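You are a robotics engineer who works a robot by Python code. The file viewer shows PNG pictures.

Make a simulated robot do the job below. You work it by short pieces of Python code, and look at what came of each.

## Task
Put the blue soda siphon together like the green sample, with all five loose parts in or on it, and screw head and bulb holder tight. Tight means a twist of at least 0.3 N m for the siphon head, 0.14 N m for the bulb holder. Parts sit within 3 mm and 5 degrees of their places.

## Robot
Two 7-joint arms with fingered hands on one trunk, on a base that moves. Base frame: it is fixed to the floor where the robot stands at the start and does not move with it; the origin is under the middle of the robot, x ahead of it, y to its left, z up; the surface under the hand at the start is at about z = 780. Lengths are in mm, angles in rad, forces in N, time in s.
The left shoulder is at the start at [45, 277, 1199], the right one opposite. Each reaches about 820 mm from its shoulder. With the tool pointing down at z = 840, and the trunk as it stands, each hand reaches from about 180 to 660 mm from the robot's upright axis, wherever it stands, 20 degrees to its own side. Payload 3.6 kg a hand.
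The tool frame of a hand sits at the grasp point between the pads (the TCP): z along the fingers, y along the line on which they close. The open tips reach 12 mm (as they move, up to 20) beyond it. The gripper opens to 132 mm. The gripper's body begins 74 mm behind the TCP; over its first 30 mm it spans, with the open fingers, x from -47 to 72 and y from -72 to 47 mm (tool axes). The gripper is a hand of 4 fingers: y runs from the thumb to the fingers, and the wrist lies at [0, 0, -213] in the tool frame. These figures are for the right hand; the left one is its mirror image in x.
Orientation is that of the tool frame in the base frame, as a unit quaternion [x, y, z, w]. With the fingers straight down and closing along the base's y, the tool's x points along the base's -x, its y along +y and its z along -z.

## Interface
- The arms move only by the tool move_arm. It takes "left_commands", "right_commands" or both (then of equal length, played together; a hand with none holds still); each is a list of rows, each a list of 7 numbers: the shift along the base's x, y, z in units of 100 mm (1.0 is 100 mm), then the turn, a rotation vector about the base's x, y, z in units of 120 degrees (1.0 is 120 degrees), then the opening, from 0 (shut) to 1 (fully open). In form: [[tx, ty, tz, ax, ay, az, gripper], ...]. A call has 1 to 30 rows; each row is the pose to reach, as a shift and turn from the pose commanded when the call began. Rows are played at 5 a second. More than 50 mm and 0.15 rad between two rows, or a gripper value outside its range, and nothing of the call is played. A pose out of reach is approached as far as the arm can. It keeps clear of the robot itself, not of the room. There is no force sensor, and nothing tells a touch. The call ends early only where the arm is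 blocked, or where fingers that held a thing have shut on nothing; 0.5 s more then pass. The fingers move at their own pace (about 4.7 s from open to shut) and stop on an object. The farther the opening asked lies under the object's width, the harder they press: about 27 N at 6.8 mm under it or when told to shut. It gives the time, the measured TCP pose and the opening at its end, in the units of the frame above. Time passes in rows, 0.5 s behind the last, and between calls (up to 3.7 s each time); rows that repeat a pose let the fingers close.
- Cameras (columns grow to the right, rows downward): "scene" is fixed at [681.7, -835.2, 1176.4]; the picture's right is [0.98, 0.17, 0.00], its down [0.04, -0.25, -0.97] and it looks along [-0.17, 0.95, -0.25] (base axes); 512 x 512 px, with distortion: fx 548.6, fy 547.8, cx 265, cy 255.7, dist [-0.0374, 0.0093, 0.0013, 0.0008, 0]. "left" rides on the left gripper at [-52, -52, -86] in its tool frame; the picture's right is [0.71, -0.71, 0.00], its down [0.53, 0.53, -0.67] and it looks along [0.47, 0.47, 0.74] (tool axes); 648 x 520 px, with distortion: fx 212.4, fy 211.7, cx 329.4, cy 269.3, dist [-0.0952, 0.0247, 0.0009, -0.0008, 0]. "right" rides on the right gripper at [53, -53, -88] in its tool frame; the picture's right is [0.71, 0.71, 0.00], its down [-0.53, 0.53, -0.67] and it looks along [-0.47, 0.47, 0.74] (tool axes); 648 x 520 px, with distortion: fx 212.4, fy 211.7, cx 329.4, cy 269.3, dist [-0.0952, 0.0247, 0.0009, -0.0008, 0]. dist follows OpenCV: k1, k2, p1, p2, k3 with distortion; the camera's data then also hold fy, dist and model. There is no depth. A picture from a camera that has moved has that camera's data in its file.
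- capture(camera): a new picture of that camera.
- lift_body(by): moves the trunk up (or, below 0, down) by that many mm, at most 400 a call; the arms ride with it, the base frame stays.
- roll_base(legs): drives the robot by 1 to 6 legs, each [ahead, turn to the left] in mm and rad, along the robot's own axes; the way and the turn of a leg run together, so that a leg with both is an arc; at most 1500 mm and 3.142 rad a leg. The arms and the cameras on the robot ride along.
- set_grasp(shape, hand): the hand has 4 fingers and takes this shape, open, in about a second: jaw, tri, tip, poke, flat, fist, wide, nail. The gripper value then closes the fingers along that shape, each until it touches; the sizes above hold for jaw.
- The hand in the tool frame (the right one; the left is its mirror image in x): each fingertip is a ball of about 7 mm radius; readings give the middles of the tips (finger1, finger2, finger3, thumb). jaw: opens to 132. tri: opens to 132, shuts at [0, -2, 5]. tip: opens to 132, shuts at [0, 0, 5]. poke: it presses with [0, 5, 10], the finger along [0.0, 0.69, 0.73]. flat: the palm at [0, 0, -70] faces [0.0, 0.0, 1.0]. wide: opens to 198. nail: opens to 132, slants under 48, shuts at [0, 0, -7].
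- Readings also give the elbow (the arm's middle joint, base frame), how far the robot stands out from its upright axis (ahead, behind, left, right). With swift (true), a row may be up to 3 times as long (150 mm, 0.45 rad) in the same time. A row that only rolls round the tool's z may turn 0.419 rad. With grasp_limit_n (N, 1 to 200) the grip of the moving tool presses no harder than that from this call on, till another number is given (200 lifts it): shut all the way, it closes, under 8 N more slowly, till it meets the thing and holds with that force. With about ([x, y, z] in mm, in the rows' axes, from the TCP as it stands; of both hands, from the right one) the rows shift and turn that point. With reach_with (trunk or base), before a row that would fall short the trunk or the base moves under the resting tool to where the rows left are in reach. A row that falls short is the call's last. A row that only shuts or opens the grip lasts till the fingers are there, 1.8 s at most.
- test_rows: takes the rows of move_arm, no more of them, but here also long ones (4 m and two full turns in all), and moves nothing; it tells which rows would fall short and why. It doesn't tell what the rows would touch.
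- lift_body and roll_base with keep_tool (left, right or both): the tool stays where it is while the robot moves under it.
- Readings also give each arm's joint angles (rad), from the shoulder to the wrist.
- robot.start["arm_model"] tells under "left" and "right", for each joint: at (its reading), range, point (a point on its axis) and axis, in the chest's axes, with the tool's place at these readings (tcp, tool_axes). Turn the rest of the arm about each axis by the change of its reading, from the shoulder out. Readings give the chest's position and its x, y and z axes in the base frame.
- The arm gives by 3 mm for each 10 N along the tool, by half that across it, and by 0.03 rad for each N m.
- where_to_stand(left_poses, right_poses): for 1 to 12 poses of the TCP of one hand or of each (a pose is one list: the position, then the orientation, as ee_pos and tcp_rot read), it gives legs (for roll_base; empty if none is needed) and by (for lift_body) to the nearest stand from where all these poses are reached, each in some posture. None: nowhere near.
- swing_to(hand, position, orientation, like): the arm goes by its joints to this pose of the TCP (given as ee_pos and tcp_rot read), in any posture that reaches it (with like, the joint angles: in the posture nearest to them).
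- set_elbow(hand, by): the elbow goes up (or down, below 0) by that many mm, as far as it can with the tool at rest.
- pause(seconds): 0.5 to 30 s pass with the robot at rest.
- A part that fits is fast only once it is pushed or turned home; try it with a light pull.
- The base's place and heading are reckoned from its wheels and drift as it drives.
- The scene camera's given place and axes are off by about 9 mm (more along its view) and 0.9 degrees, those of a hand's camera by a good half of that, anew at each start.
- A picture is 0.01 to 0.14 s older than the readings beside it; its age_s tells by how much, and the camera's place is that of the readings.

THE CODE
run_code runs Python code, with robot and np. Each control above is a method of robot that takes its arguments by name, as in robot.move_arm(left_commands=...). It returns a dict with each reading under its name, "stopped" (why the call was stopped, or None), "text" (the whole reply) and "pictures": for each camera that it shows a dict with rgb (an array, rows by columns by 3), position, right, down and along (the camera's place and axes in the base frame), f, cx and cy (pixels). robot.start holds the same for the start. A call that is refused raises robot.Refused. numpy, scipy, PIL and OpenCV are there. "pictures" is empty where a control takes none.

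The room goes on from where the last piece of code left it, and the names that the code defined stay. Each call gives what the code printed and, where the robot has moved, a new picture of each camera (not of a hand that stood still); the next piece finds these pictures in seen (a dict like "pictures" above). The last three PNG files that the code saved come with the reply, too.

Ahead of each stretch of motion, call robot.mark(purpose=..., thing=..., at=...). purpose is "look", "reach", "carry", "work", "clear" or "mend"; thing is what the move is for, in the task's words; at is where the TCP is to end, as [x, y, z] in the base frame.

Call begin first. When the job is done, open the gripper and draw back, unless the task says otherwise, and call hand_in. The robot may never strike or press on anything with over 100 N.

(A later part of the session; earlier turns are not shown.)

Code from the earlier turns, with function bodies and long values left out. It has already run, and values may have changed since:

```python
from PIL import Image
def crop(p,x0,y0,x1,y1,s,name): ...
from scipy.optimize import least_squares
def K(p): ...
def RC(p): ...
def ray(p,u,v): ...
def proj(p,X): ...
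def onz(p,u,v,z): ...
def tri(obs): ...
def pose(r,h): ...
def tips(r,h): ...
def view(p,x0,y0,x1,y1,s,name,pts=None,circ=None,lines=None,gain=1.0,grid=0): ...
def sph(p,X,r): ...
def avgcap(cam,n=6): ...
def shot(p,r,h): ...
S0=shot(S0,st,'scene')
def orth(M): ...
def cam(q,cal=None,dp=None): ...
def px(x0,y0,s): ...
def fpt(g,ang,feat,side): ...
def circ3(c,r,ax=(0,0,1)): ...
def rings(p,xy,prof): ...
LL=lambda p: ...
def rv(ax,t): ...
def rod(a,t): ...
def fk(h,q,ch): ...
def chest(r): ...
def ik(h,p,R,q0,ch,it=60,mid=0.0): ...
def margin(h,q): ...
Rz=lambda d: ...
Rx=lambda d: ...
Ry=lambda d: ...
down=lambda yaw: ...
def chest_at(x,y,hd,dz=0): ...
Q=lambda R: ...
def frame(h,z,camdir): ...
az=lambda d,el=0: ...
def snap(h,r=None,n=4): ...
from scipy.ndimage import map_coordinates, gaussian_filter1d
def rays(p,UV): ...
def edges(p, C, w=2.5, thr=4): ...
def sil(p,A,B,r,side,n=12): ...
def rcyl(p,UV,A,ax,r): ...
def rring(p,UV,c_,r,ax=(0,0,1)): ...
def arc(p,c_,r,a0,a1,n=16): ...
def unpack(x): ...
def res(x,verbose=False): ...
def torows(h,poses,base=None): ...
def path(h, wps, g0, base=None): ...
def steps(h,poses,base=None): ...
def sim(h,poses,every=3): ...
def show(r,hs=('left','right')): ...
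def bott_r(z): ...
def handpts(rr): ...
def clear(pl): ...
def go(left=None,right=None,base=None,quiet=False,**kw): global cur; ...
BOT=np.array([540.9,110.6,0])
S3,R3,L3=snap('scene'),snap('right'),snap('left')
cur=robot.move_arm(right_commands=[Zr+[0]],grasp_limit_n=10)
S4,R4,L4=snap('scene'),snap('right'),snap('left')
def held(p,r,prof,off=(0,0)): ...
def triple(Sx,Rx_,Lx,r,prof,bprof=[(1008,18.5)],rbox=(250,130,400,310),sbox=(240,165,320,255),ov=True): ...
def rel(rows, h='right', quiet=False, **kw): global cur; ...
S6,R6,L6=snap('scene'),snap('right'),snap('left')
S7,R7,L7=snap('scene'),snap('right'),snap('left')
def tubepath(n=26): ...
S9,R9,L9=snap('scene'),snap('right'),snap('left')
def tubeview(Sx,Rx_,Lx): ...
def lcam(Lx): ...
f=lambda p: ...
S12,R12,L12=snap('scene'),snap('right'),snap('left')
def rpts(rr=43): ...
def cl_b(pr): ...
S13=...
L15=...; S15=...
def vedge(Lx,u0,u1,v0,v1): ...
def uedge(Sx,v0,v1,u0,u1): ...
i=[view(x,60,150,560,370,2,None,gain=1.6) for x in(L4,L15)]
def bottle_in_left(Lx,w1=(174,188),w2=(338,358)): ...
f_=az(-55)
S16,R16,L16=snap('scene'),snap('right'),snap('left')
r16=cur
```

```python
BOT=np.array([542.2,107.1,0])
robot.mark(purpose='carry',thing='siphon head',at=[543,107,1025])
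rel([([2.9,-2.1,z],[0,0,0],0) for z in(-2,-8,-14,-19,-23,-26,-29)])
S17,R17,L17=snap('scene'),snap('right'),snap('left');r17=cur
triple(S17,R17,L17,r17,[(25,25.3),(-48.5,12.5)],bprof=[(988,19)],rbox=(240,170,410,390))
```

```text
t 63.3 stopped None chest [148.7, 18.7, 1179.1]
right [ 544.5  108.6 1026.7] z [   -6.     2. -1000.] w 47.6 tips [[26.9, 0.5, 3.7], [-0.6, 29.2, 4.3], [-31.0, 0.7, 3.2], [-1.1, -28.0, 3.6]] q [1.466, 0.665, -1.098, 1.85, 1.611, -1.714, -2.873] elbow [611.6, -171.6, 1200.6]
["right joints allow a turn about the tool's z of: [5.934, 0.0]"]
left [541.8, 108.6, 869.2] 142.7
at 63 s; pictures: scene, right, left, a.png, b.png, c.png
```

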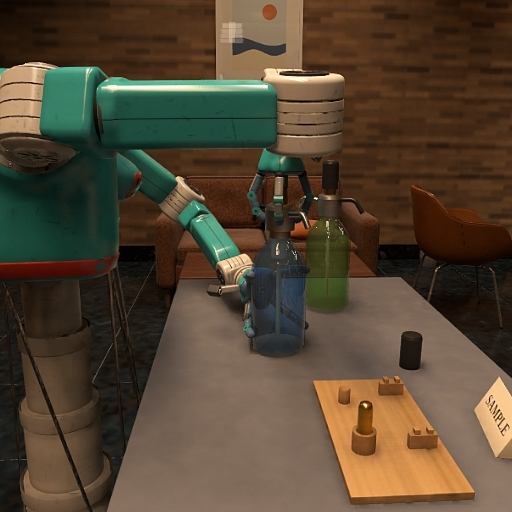

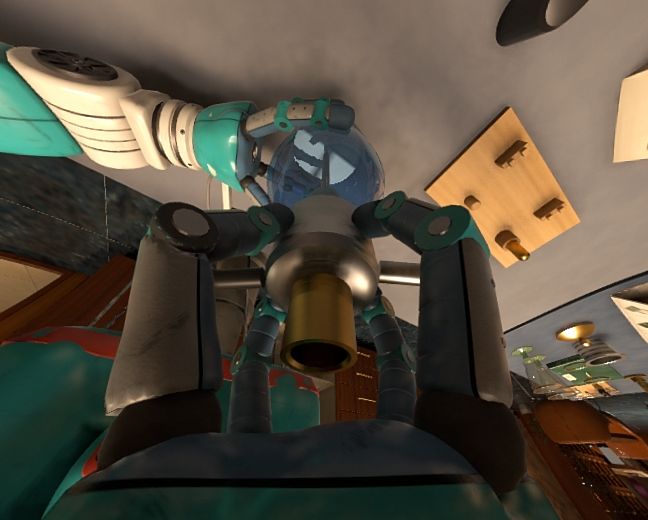

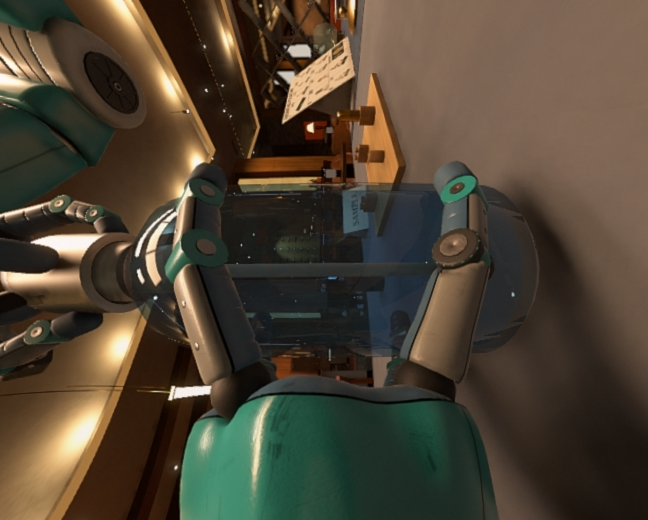

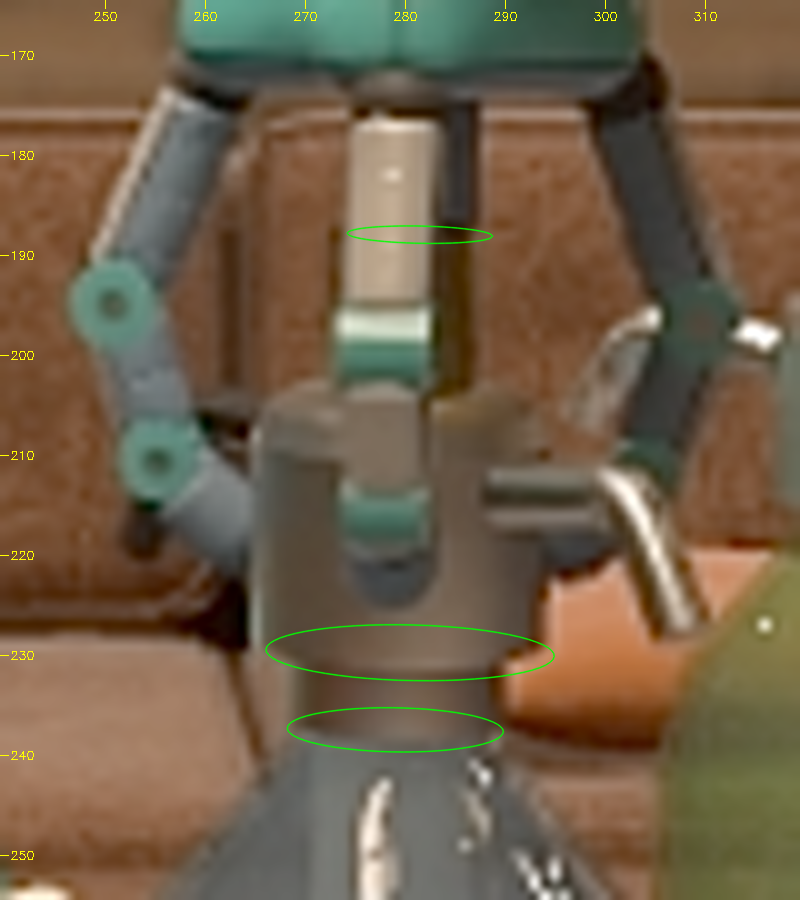

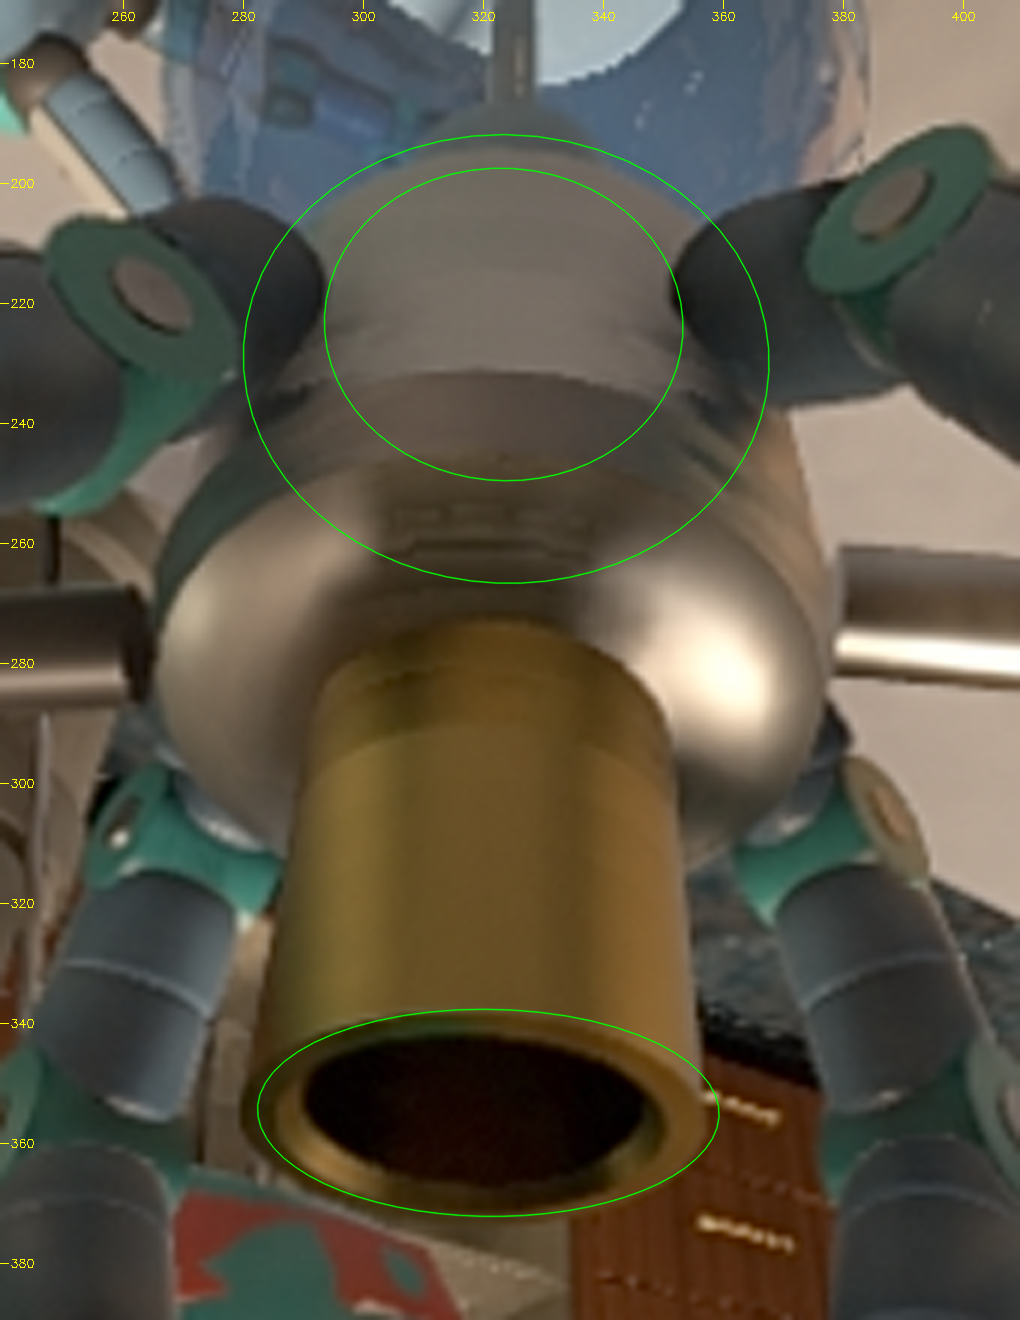

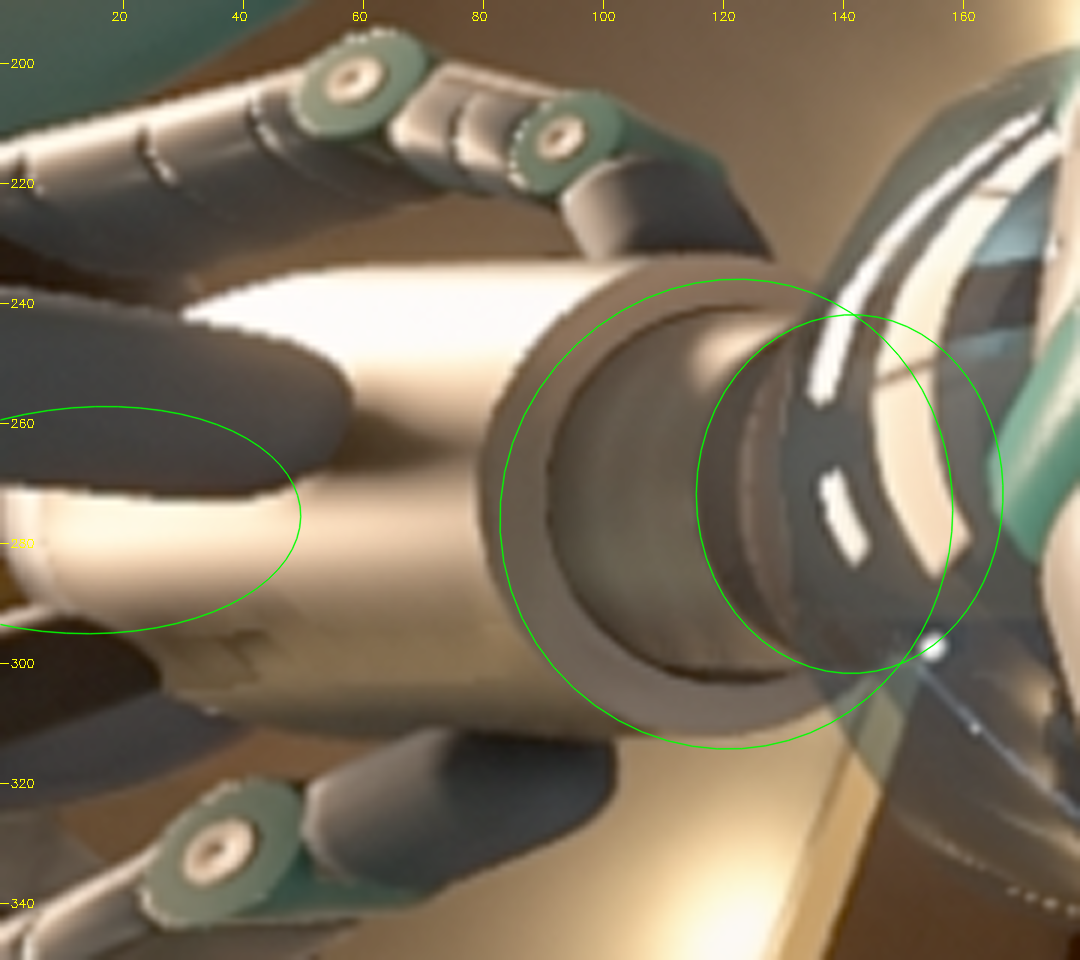

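```python
rel([([-.6,-.6,z],[0,0,0],0) for z in(-2,-4,-6)])
def headstate():
    Sx,Rx_,Lx=snap('scene',n=2),snap('right',n=2),snap('left',n=2)
    i1=view(Lx,0,200,180,350,4,None,gain=1.6,grid=20);i2=view(Rx_,250,250,400,400,4,None,gain=1.4,grid=20)
    i3=view(Sx,240,150,372,250,10,None,gain=1.8,grid=10)
    Image.fromarray(np.vstack([np.hstack([i1,i2]),i3])).save('a.png');return Sx,Rx_,Lx
S18,R18,L18=headstate()
print(uedge(L17,268,276,86,96),uedge(L18,268,276,91,106),vedge(R17,312,326,338,347),vedge(R18,312,326,338,352))
```

```text
t 64.4 stopped None chest [148.6, 18.3, 1179.2]
right [ 544.7  108.7 1024.4] z [   -4.     4. -1000.] w 47.6 tips [[26.9, 0.5, 3.7], [-0.6, 29.2, 4.3], [-31.0, 0.7, 3.2], [-1.1, -28.0, 3.6]] q [1.457, 0.668, -1.1, 1.857, 1.602, -1.707, -2.873] elbow [613.7, -172.7, 1194.9]
["right joints allow a turn about the tool's z of: [5.934, 0.0]"]
left [542.8, 108.7, 870.2] 141.9
90.55 95.2 338.5 340.45
at 64 s; pictures: scene, right, a.png
```

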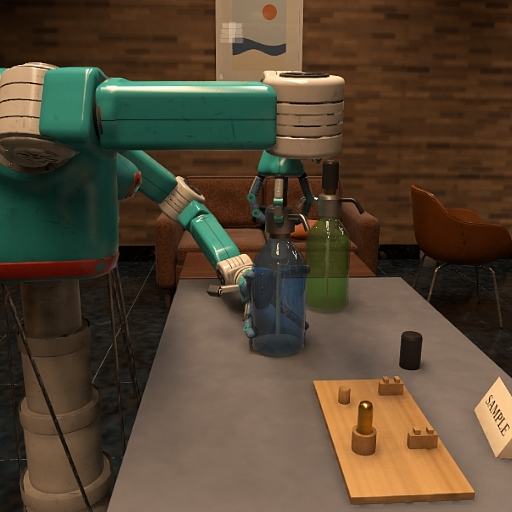

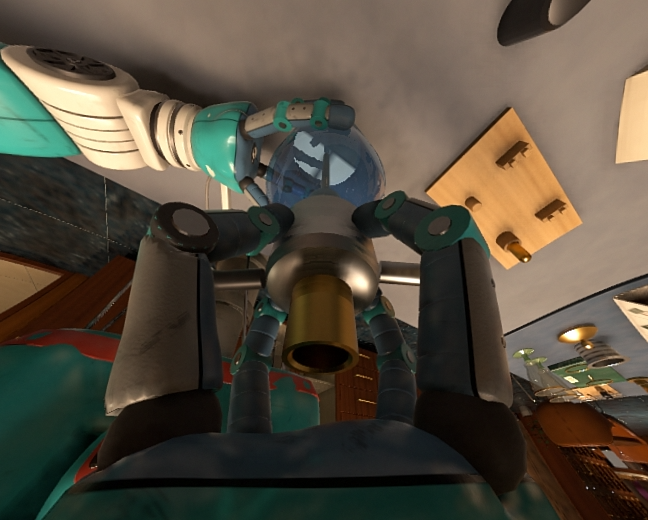

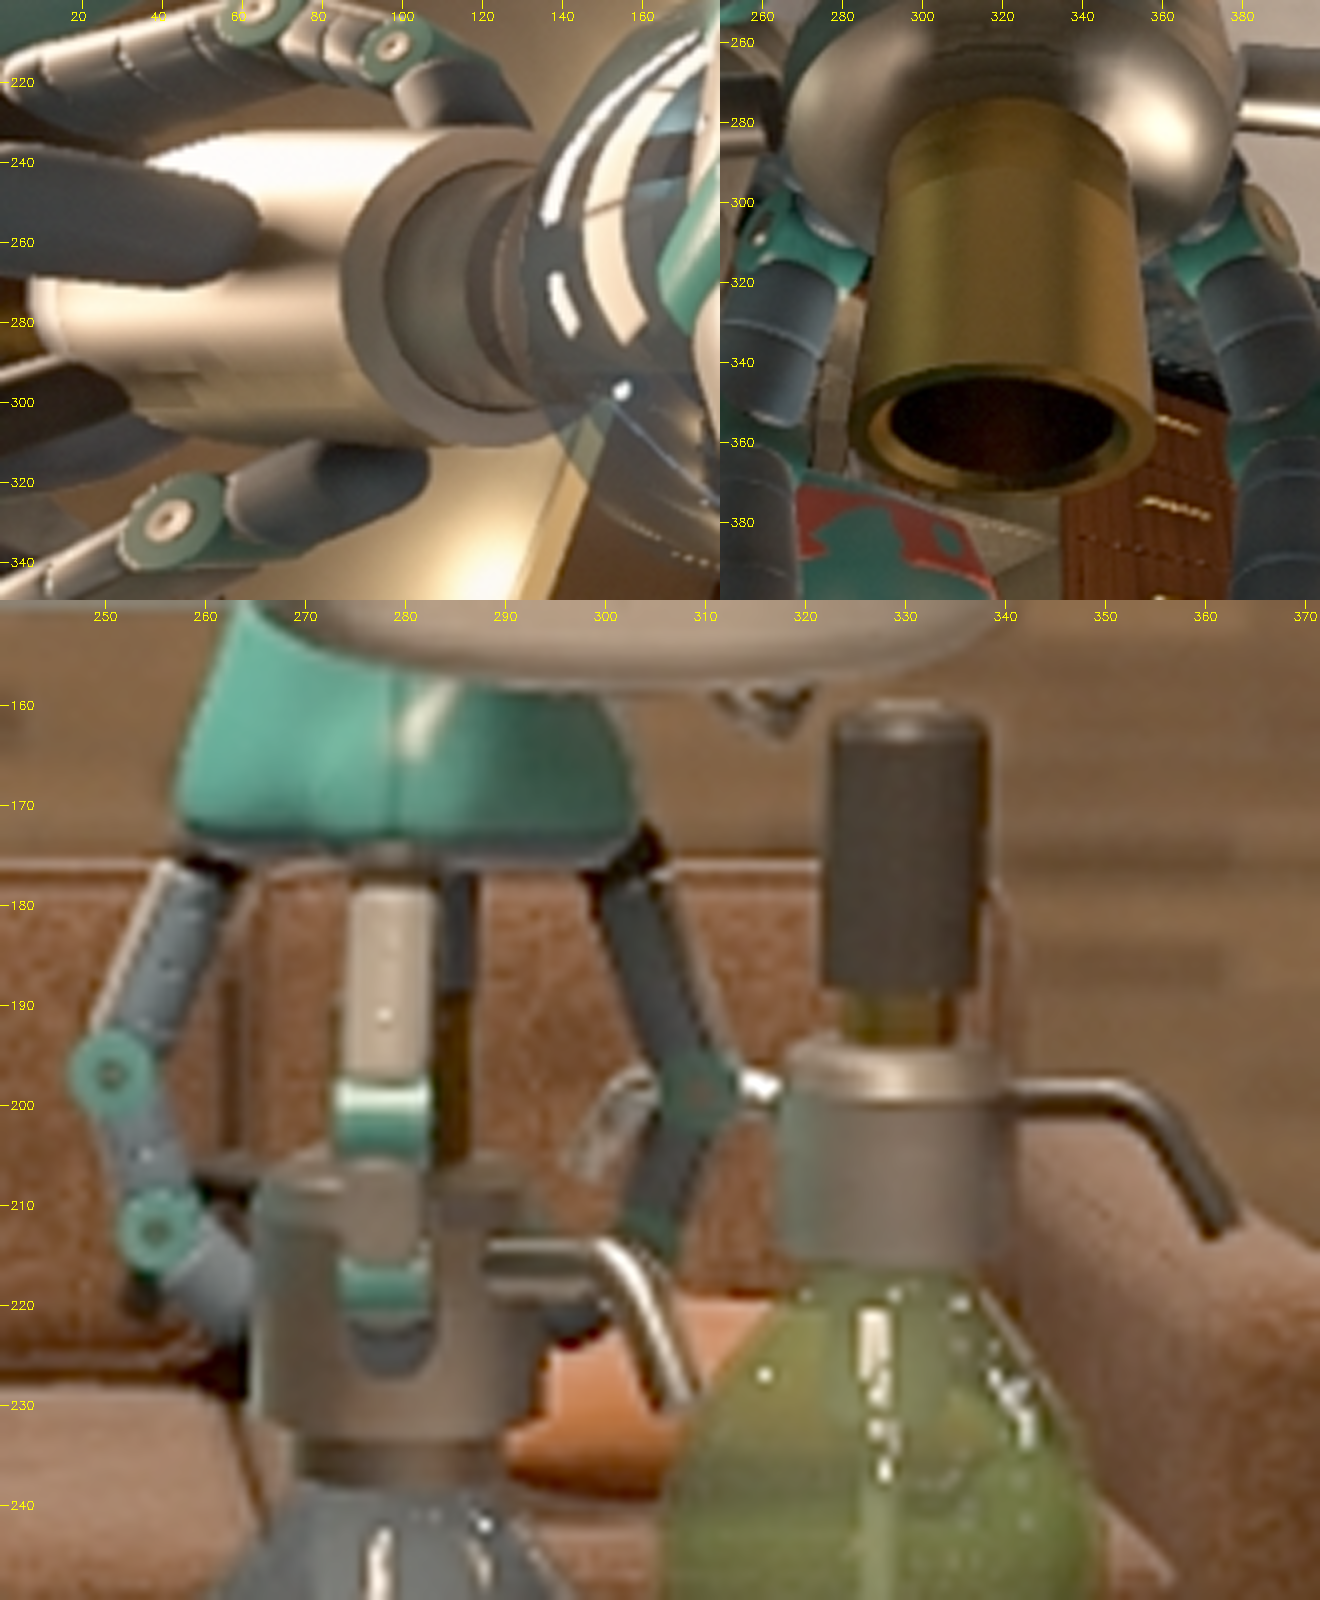

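```python
def yaw(r,h='right'):
    R=pose(r,h)[1];return np.degrees(np.arctan2(-R[0,1],R[1,1])) if h=='right' else np.degrees(np.arctan2(R[1,2],R[0,2]))
def zat(Sx,u,v,c_,rad):
    o,d=ray(cam(Sx),u,v);D=np.linalg.norm(np.array(c_)[:2]-o[:2])-rad;return o[2]+d[2]*D/np.linalg.norm(d[:2])
GRN=[612.6,360.2]
print('sample head bottom',zat(S0,328.5,vedge(S0,330,334,213,219),GRN,25.3),'holder bottom',zat(S0,329,vedge(S0,326,333,186,191),GRN,17.3),'blue',zat(S18,279,vedge(S18,275,284,231,236),BOT,25.3))
robot.mark(purpose='work',thing='siphon head',at=[542,107,1015])
print(yaw(cur),yaw(cur,'left'))
rel([([0,0,.5],[0,0,-a_],0) for a_ in(8,20,36,54,72,90,108,126,144,160)],about=[-1.3,-.4,0])
print(yaw(cur),yaw(cur,'left'))
S19,R19,L19=headstate();print(uedge(L19,268,276,91,106),zat(S19,279,vedge(S19,275,284,231,237),BOT,25.3))
```

```text
sample head bottom 991.741531700431 holder bottom 1048.448742854569 blue 1000.2708450384013
-175.87281804228647 -54.82519229181122
t 66.9 stopped None chest [148.9, 18.4, 1179.2]
right [ 540.8  106.3 1023.9] z [    9.    -4. -1000.] w 47.6 tips [[26.9, 0.5, 3.7], [-0.6, 29.2, 4.3], [-28.7, 0.3, 4.1], [-1.1, -28.0, 3.6]] q [1.491, 0.681, -1.145, 1.873, 1.618, -1.677, -0.066] elbow [611.7, -169.9, 1205.0]
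["right joints allow a turn about the tool's z of: [2.967, -2.793]"]
left [542.8, 108.5, 870.2] 141.8
24.12407336904671 -55.020049397156306
97.05 999.4850702647143
at 67 s; pictures: scene, right, a.png
```

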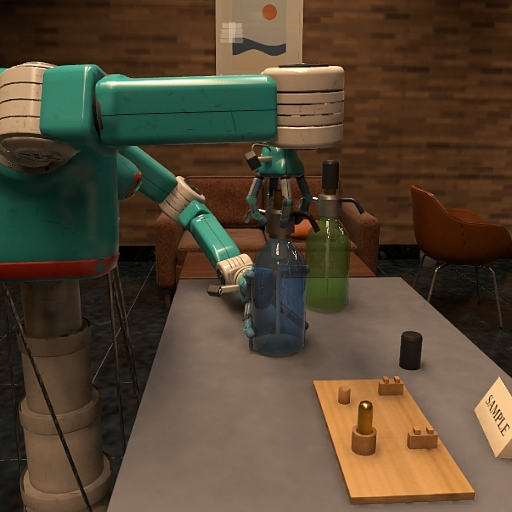

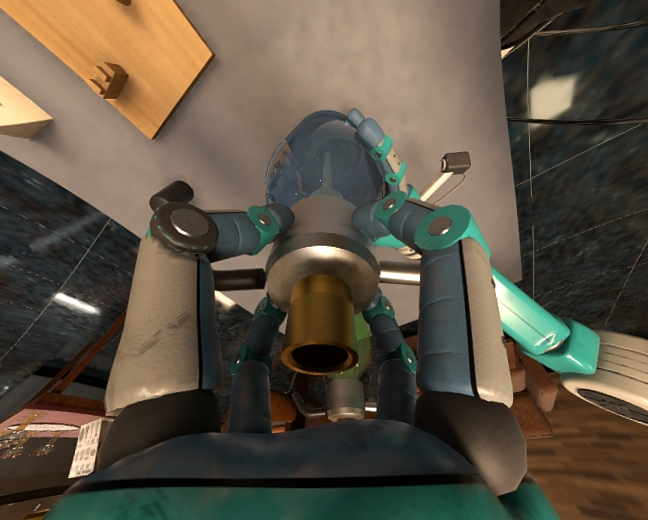

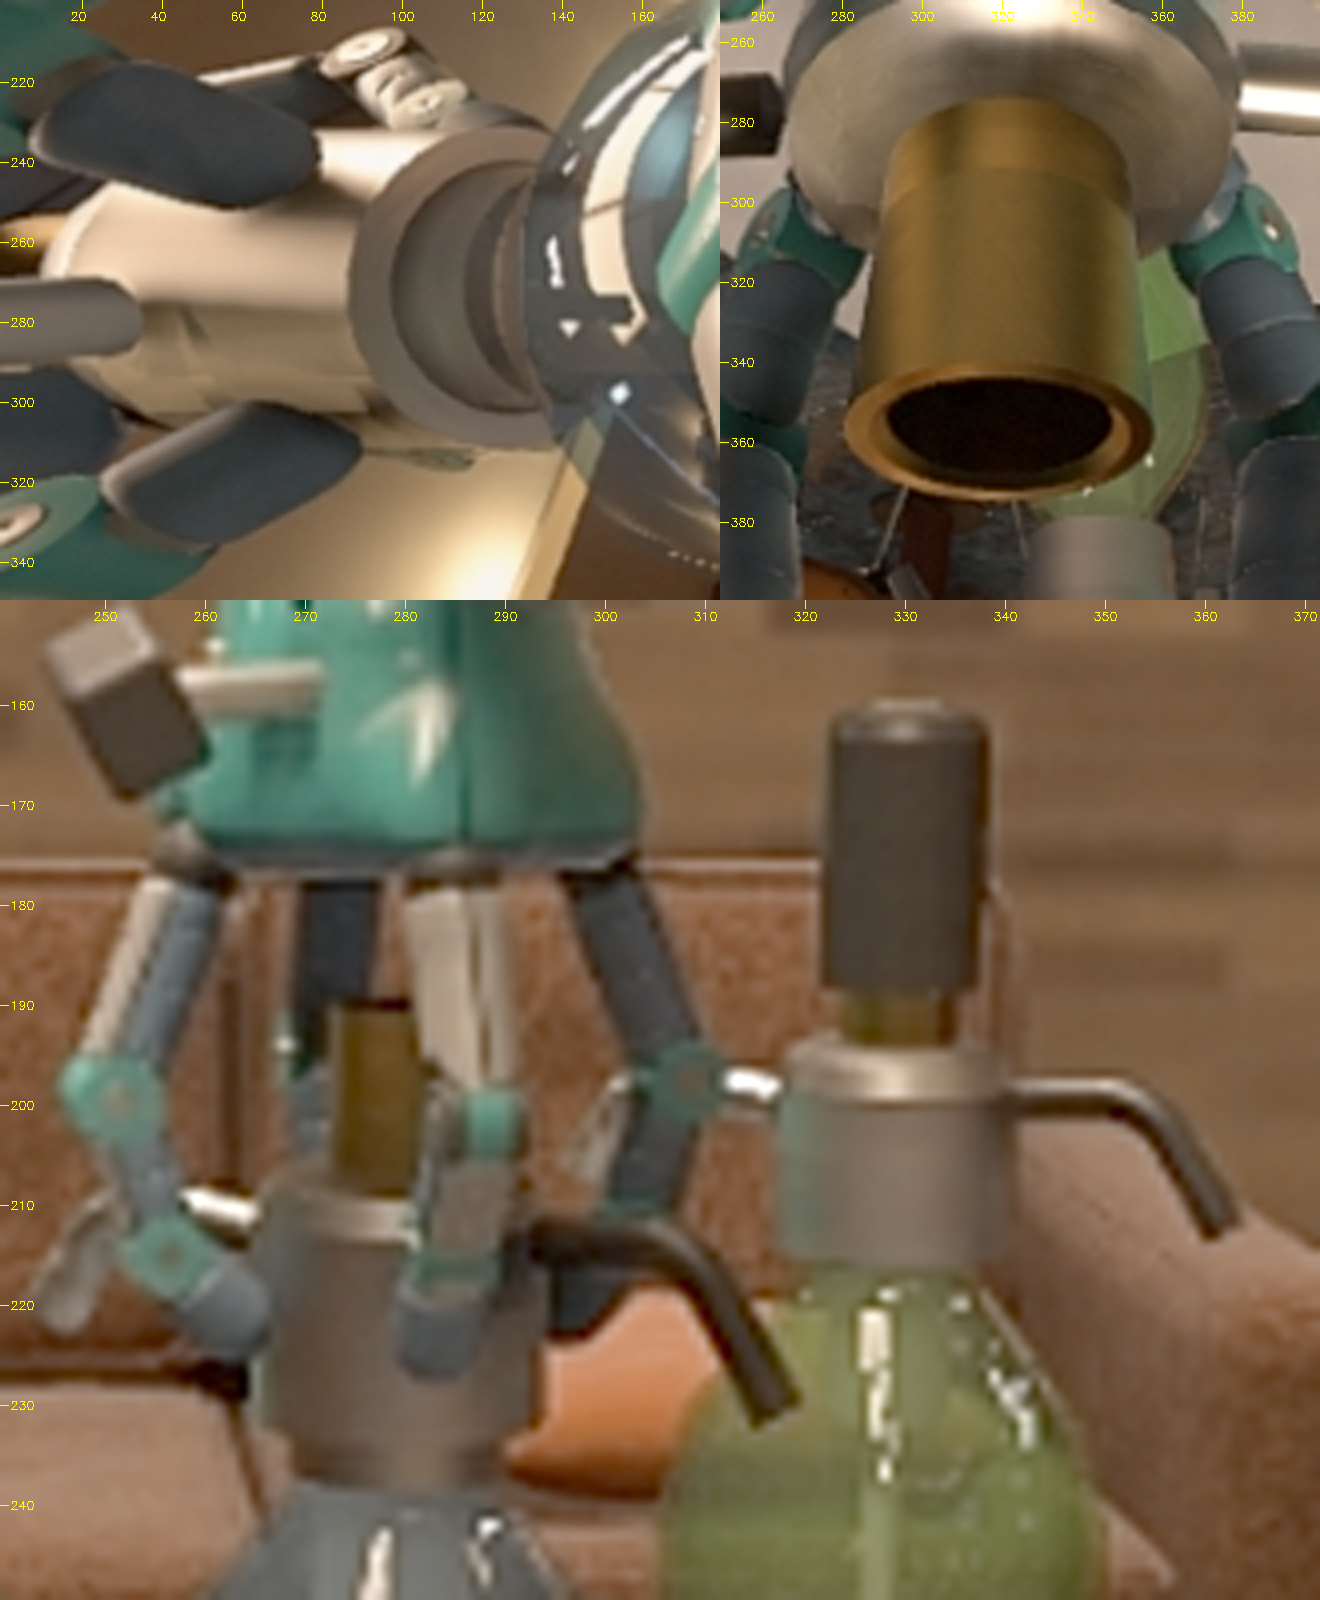

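```python
rel([([0,0,-.5*a_/166],[0,0,-a_],0) for a_ in(10,28,48,68,88,108,128,148,166)],about=[1.4,.3,0])
print(yaw(cur),yaw(cur,'left'))
S20,R20,L20=headstate();print(uedge(L20,268,276,94,108),zat(S20,279,vedge(S20,275,284,232,237),BOT,25.3),bottle_in_left(L20,(178,192),(345,362)))
```

```text
t 69.3 stopped None chest [149.0, 17.5, 1180.7]
right [ 544.7  108.1 1021.9] z [   -8.     4. -1000.] w 47.7 tips [[26.9, 0.5, 3.7], [-0.6, 29.2, 4.3], [-30.5, 0.0, 3.6], [-1.1, -28.0, 3.6]] q [1.524, 0.7, -1.197, 1.859, 1.649, -1.618, 2.813] elbow [607.4, -174.9, 1217.9]
["right joints allow a turn about the tool's z of: [0.175, -5.76]"]
left [542.8, 108.5, 870.3] 142.4
-142.0803109768853 -54.90596194258656
100.6 997.737825602163 (array([544.82, 106.17]), np.float64(3.1), np.float64(0.3))
at 69 s; pictures: scene, right, a.png
```

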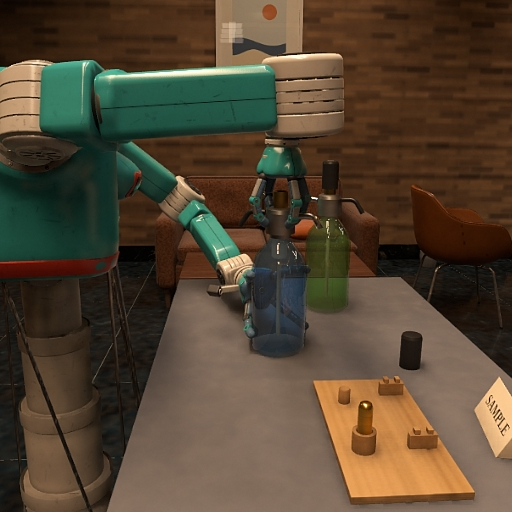

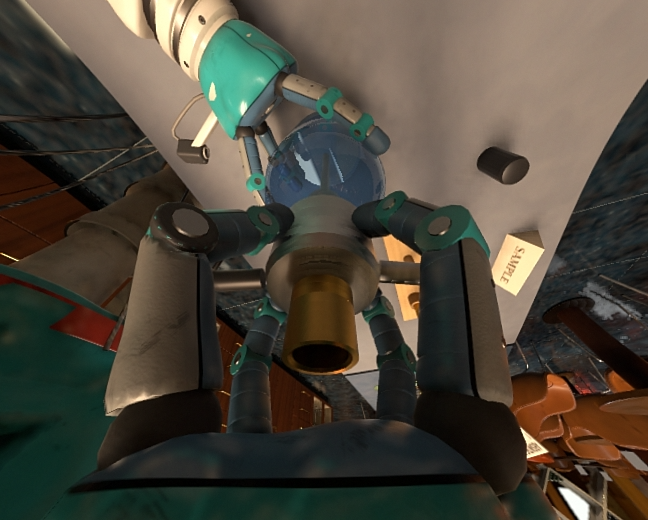

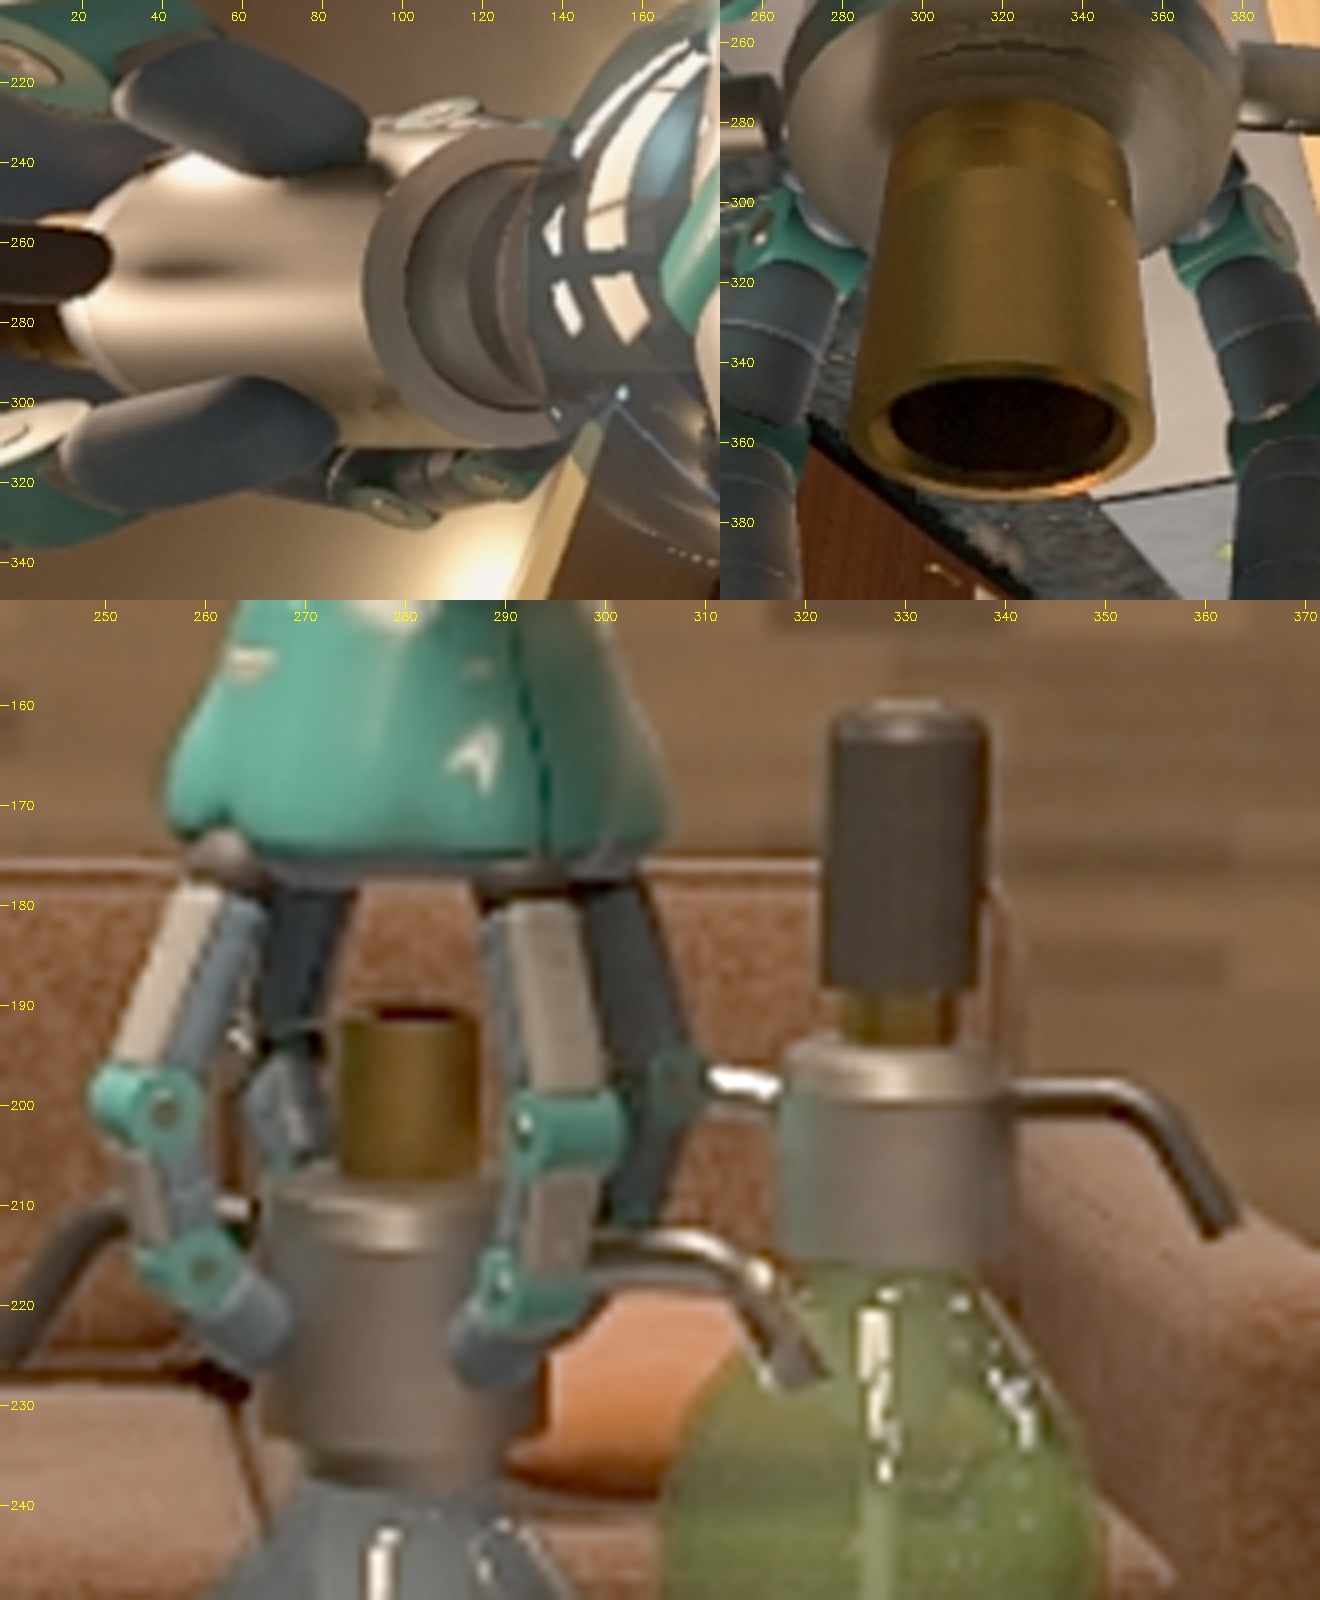

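```python
rows=[([-.5,-.3,1],[0,0,0],.44),([-1,-.5,2],[0,0,0],.46),([-1,-.5,10],[0,0,0],.46),([-1,-.5,30],[0,0,0],.46),([-1,-.5,43],[0,0,3],.46),([-1,-.5,43],[0,0,11],.44)]
rows+=[([-1,-.5,43],[0,0,a_],g_) for a_,g_ in zip(np.linspace(30,328,15),np.linspace(.42,.26,15))]
rel(rows);print(yaw(cur))
S21,R21,L21=snap('scene'),snap('right'),snap('left');r21=cur
triple(S21,R21,L21,r21,[],bprof=[(997.7,25.3),(1071.3,12.5)],rbox=(240,150,410,330))
```

```text
t 74.0 stopped None chest [148.2, 18.7, 1178.3]
right [ 542.3  108.  1064.6] z [   -6.    -0. -1000.] w 34.3 tips [[23.5, 0.3, 4.5], [0.0, 23.6, 5.4], [-24.3, -0.5, 4.1], [-0.4, -24.1, 5.2]] q [1.52, 0.672, -1.044, 1.833, 1.677, -1.773, -2.909] elbow [609.5, -167.2, 1218.3]
["right joints allow a turn about the tool's z of: [5.934, 0.0]"]
left [542.6, 108.7, 870.2] 142.9
-173.57680618397217
at 74 s; pictures: scene, right, a.png, b.png, c.png
```

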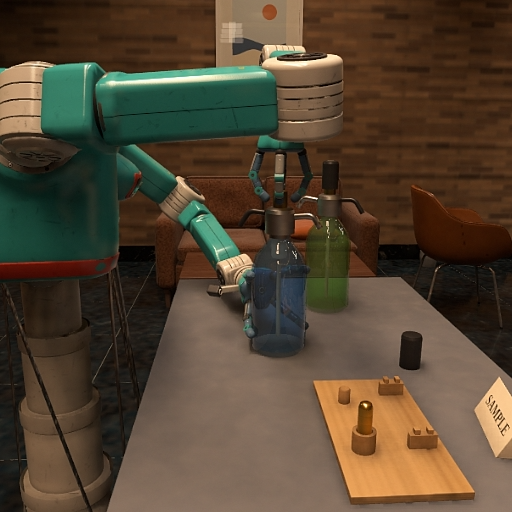

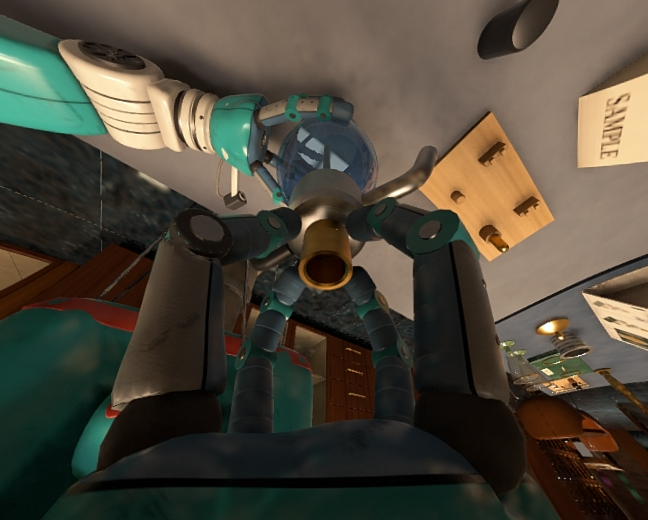

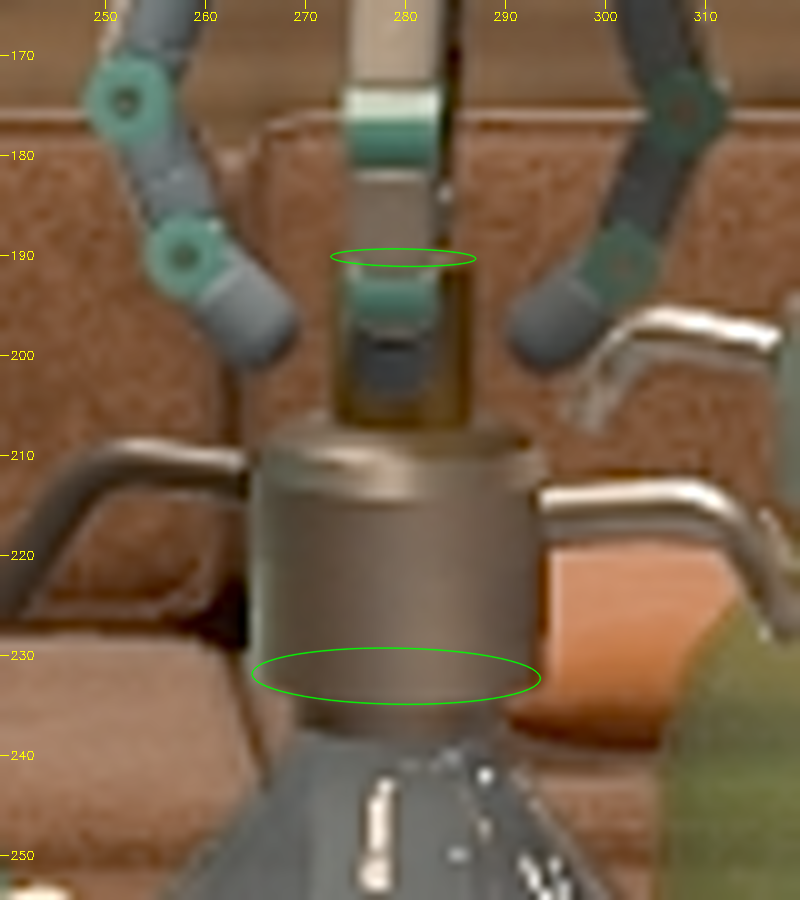

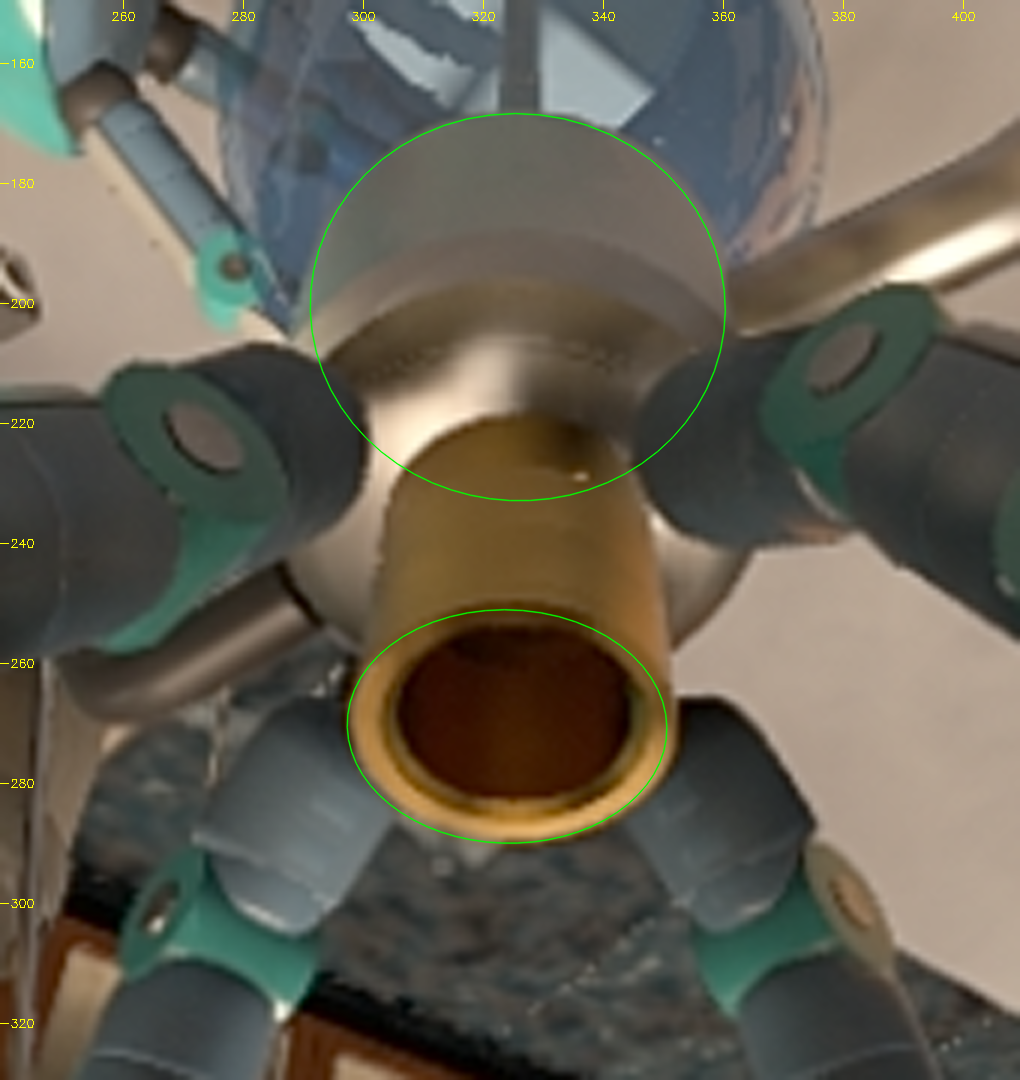

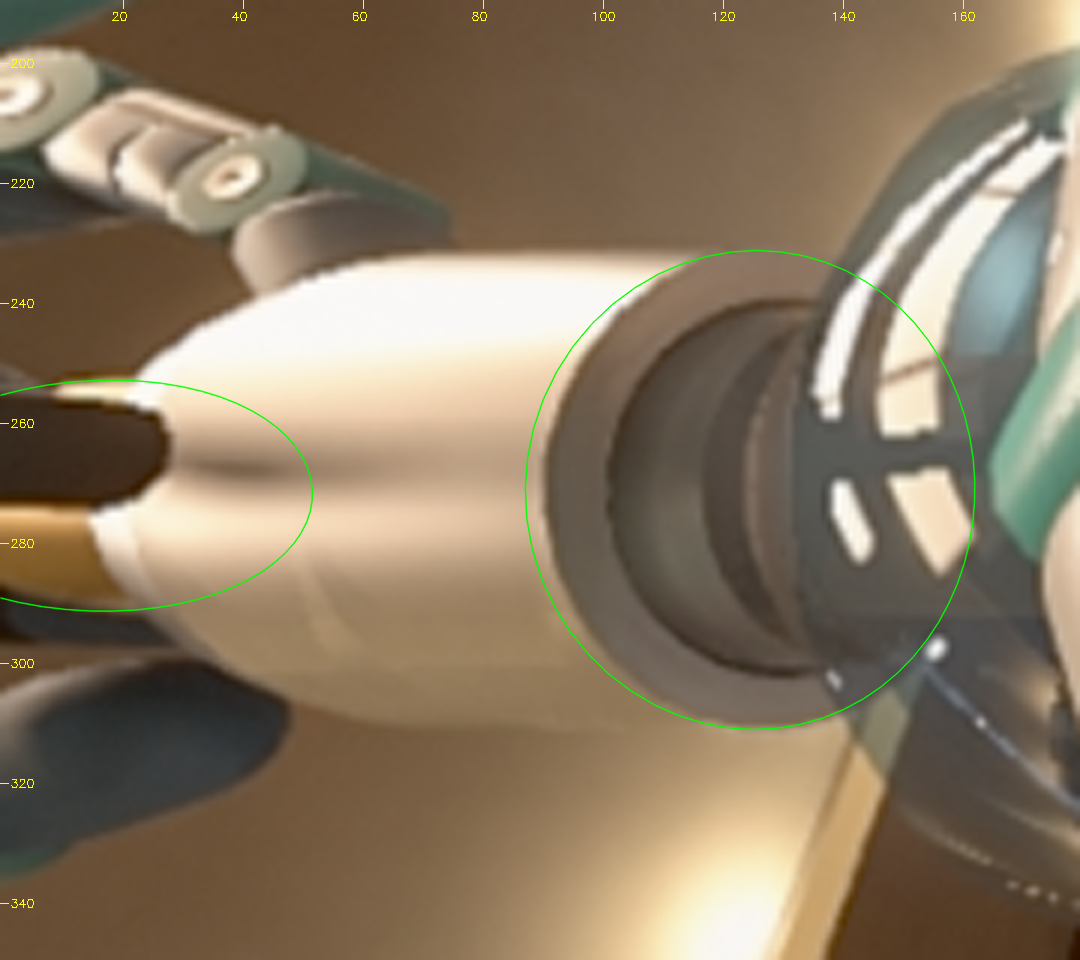

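```python
rows=[([.4,-.7,-1],[0,0,0],.24),([.4,-.7,-1],[0,0,0],0)]
rows+=[([.4,-.7,-1-4.2*a_/360],[0,0,-a_],0) for a_ in [8]+list(np.linspace(26,324,16))+[332]]
rel(rows,grasp_limit_n=18);print(yaw(cur),yaw(cur,'left'))
S22,R22,L22=headstate();print(uedge(L22,268,276,102,112),bottle_in_left(L22,(178,192),(345,362)))
```

```text
t 79.3 stopped None chest [148.3, 18.7, 1178.2]
right [ 544.3  107.  1058.9] z [  -10.    -1. -1000.] w 20.7 tips [[15.8, -0.8, 4.7], [-0.4, 16.0, 5.3], [-16.1, -1.0, 4.7], [0.2, -16.2, 5.2]] q [1.74, 0.763, -1.346, 1.843, 1.834, -1.513, 2.843] elbow [600.5, -176.9, 1283.0]
["right joints allow a turn about the tool's z of: [0.175, -5.76]"]
left [542.9, 108.3, 870.2] 142.2
-145.92217508843194 -55.1962568837952
105.65 (array([545.01, 105.71]), np.float64(3.3), np.float64(0.2))
at 79 s; pictures: scene, right, a.png
```

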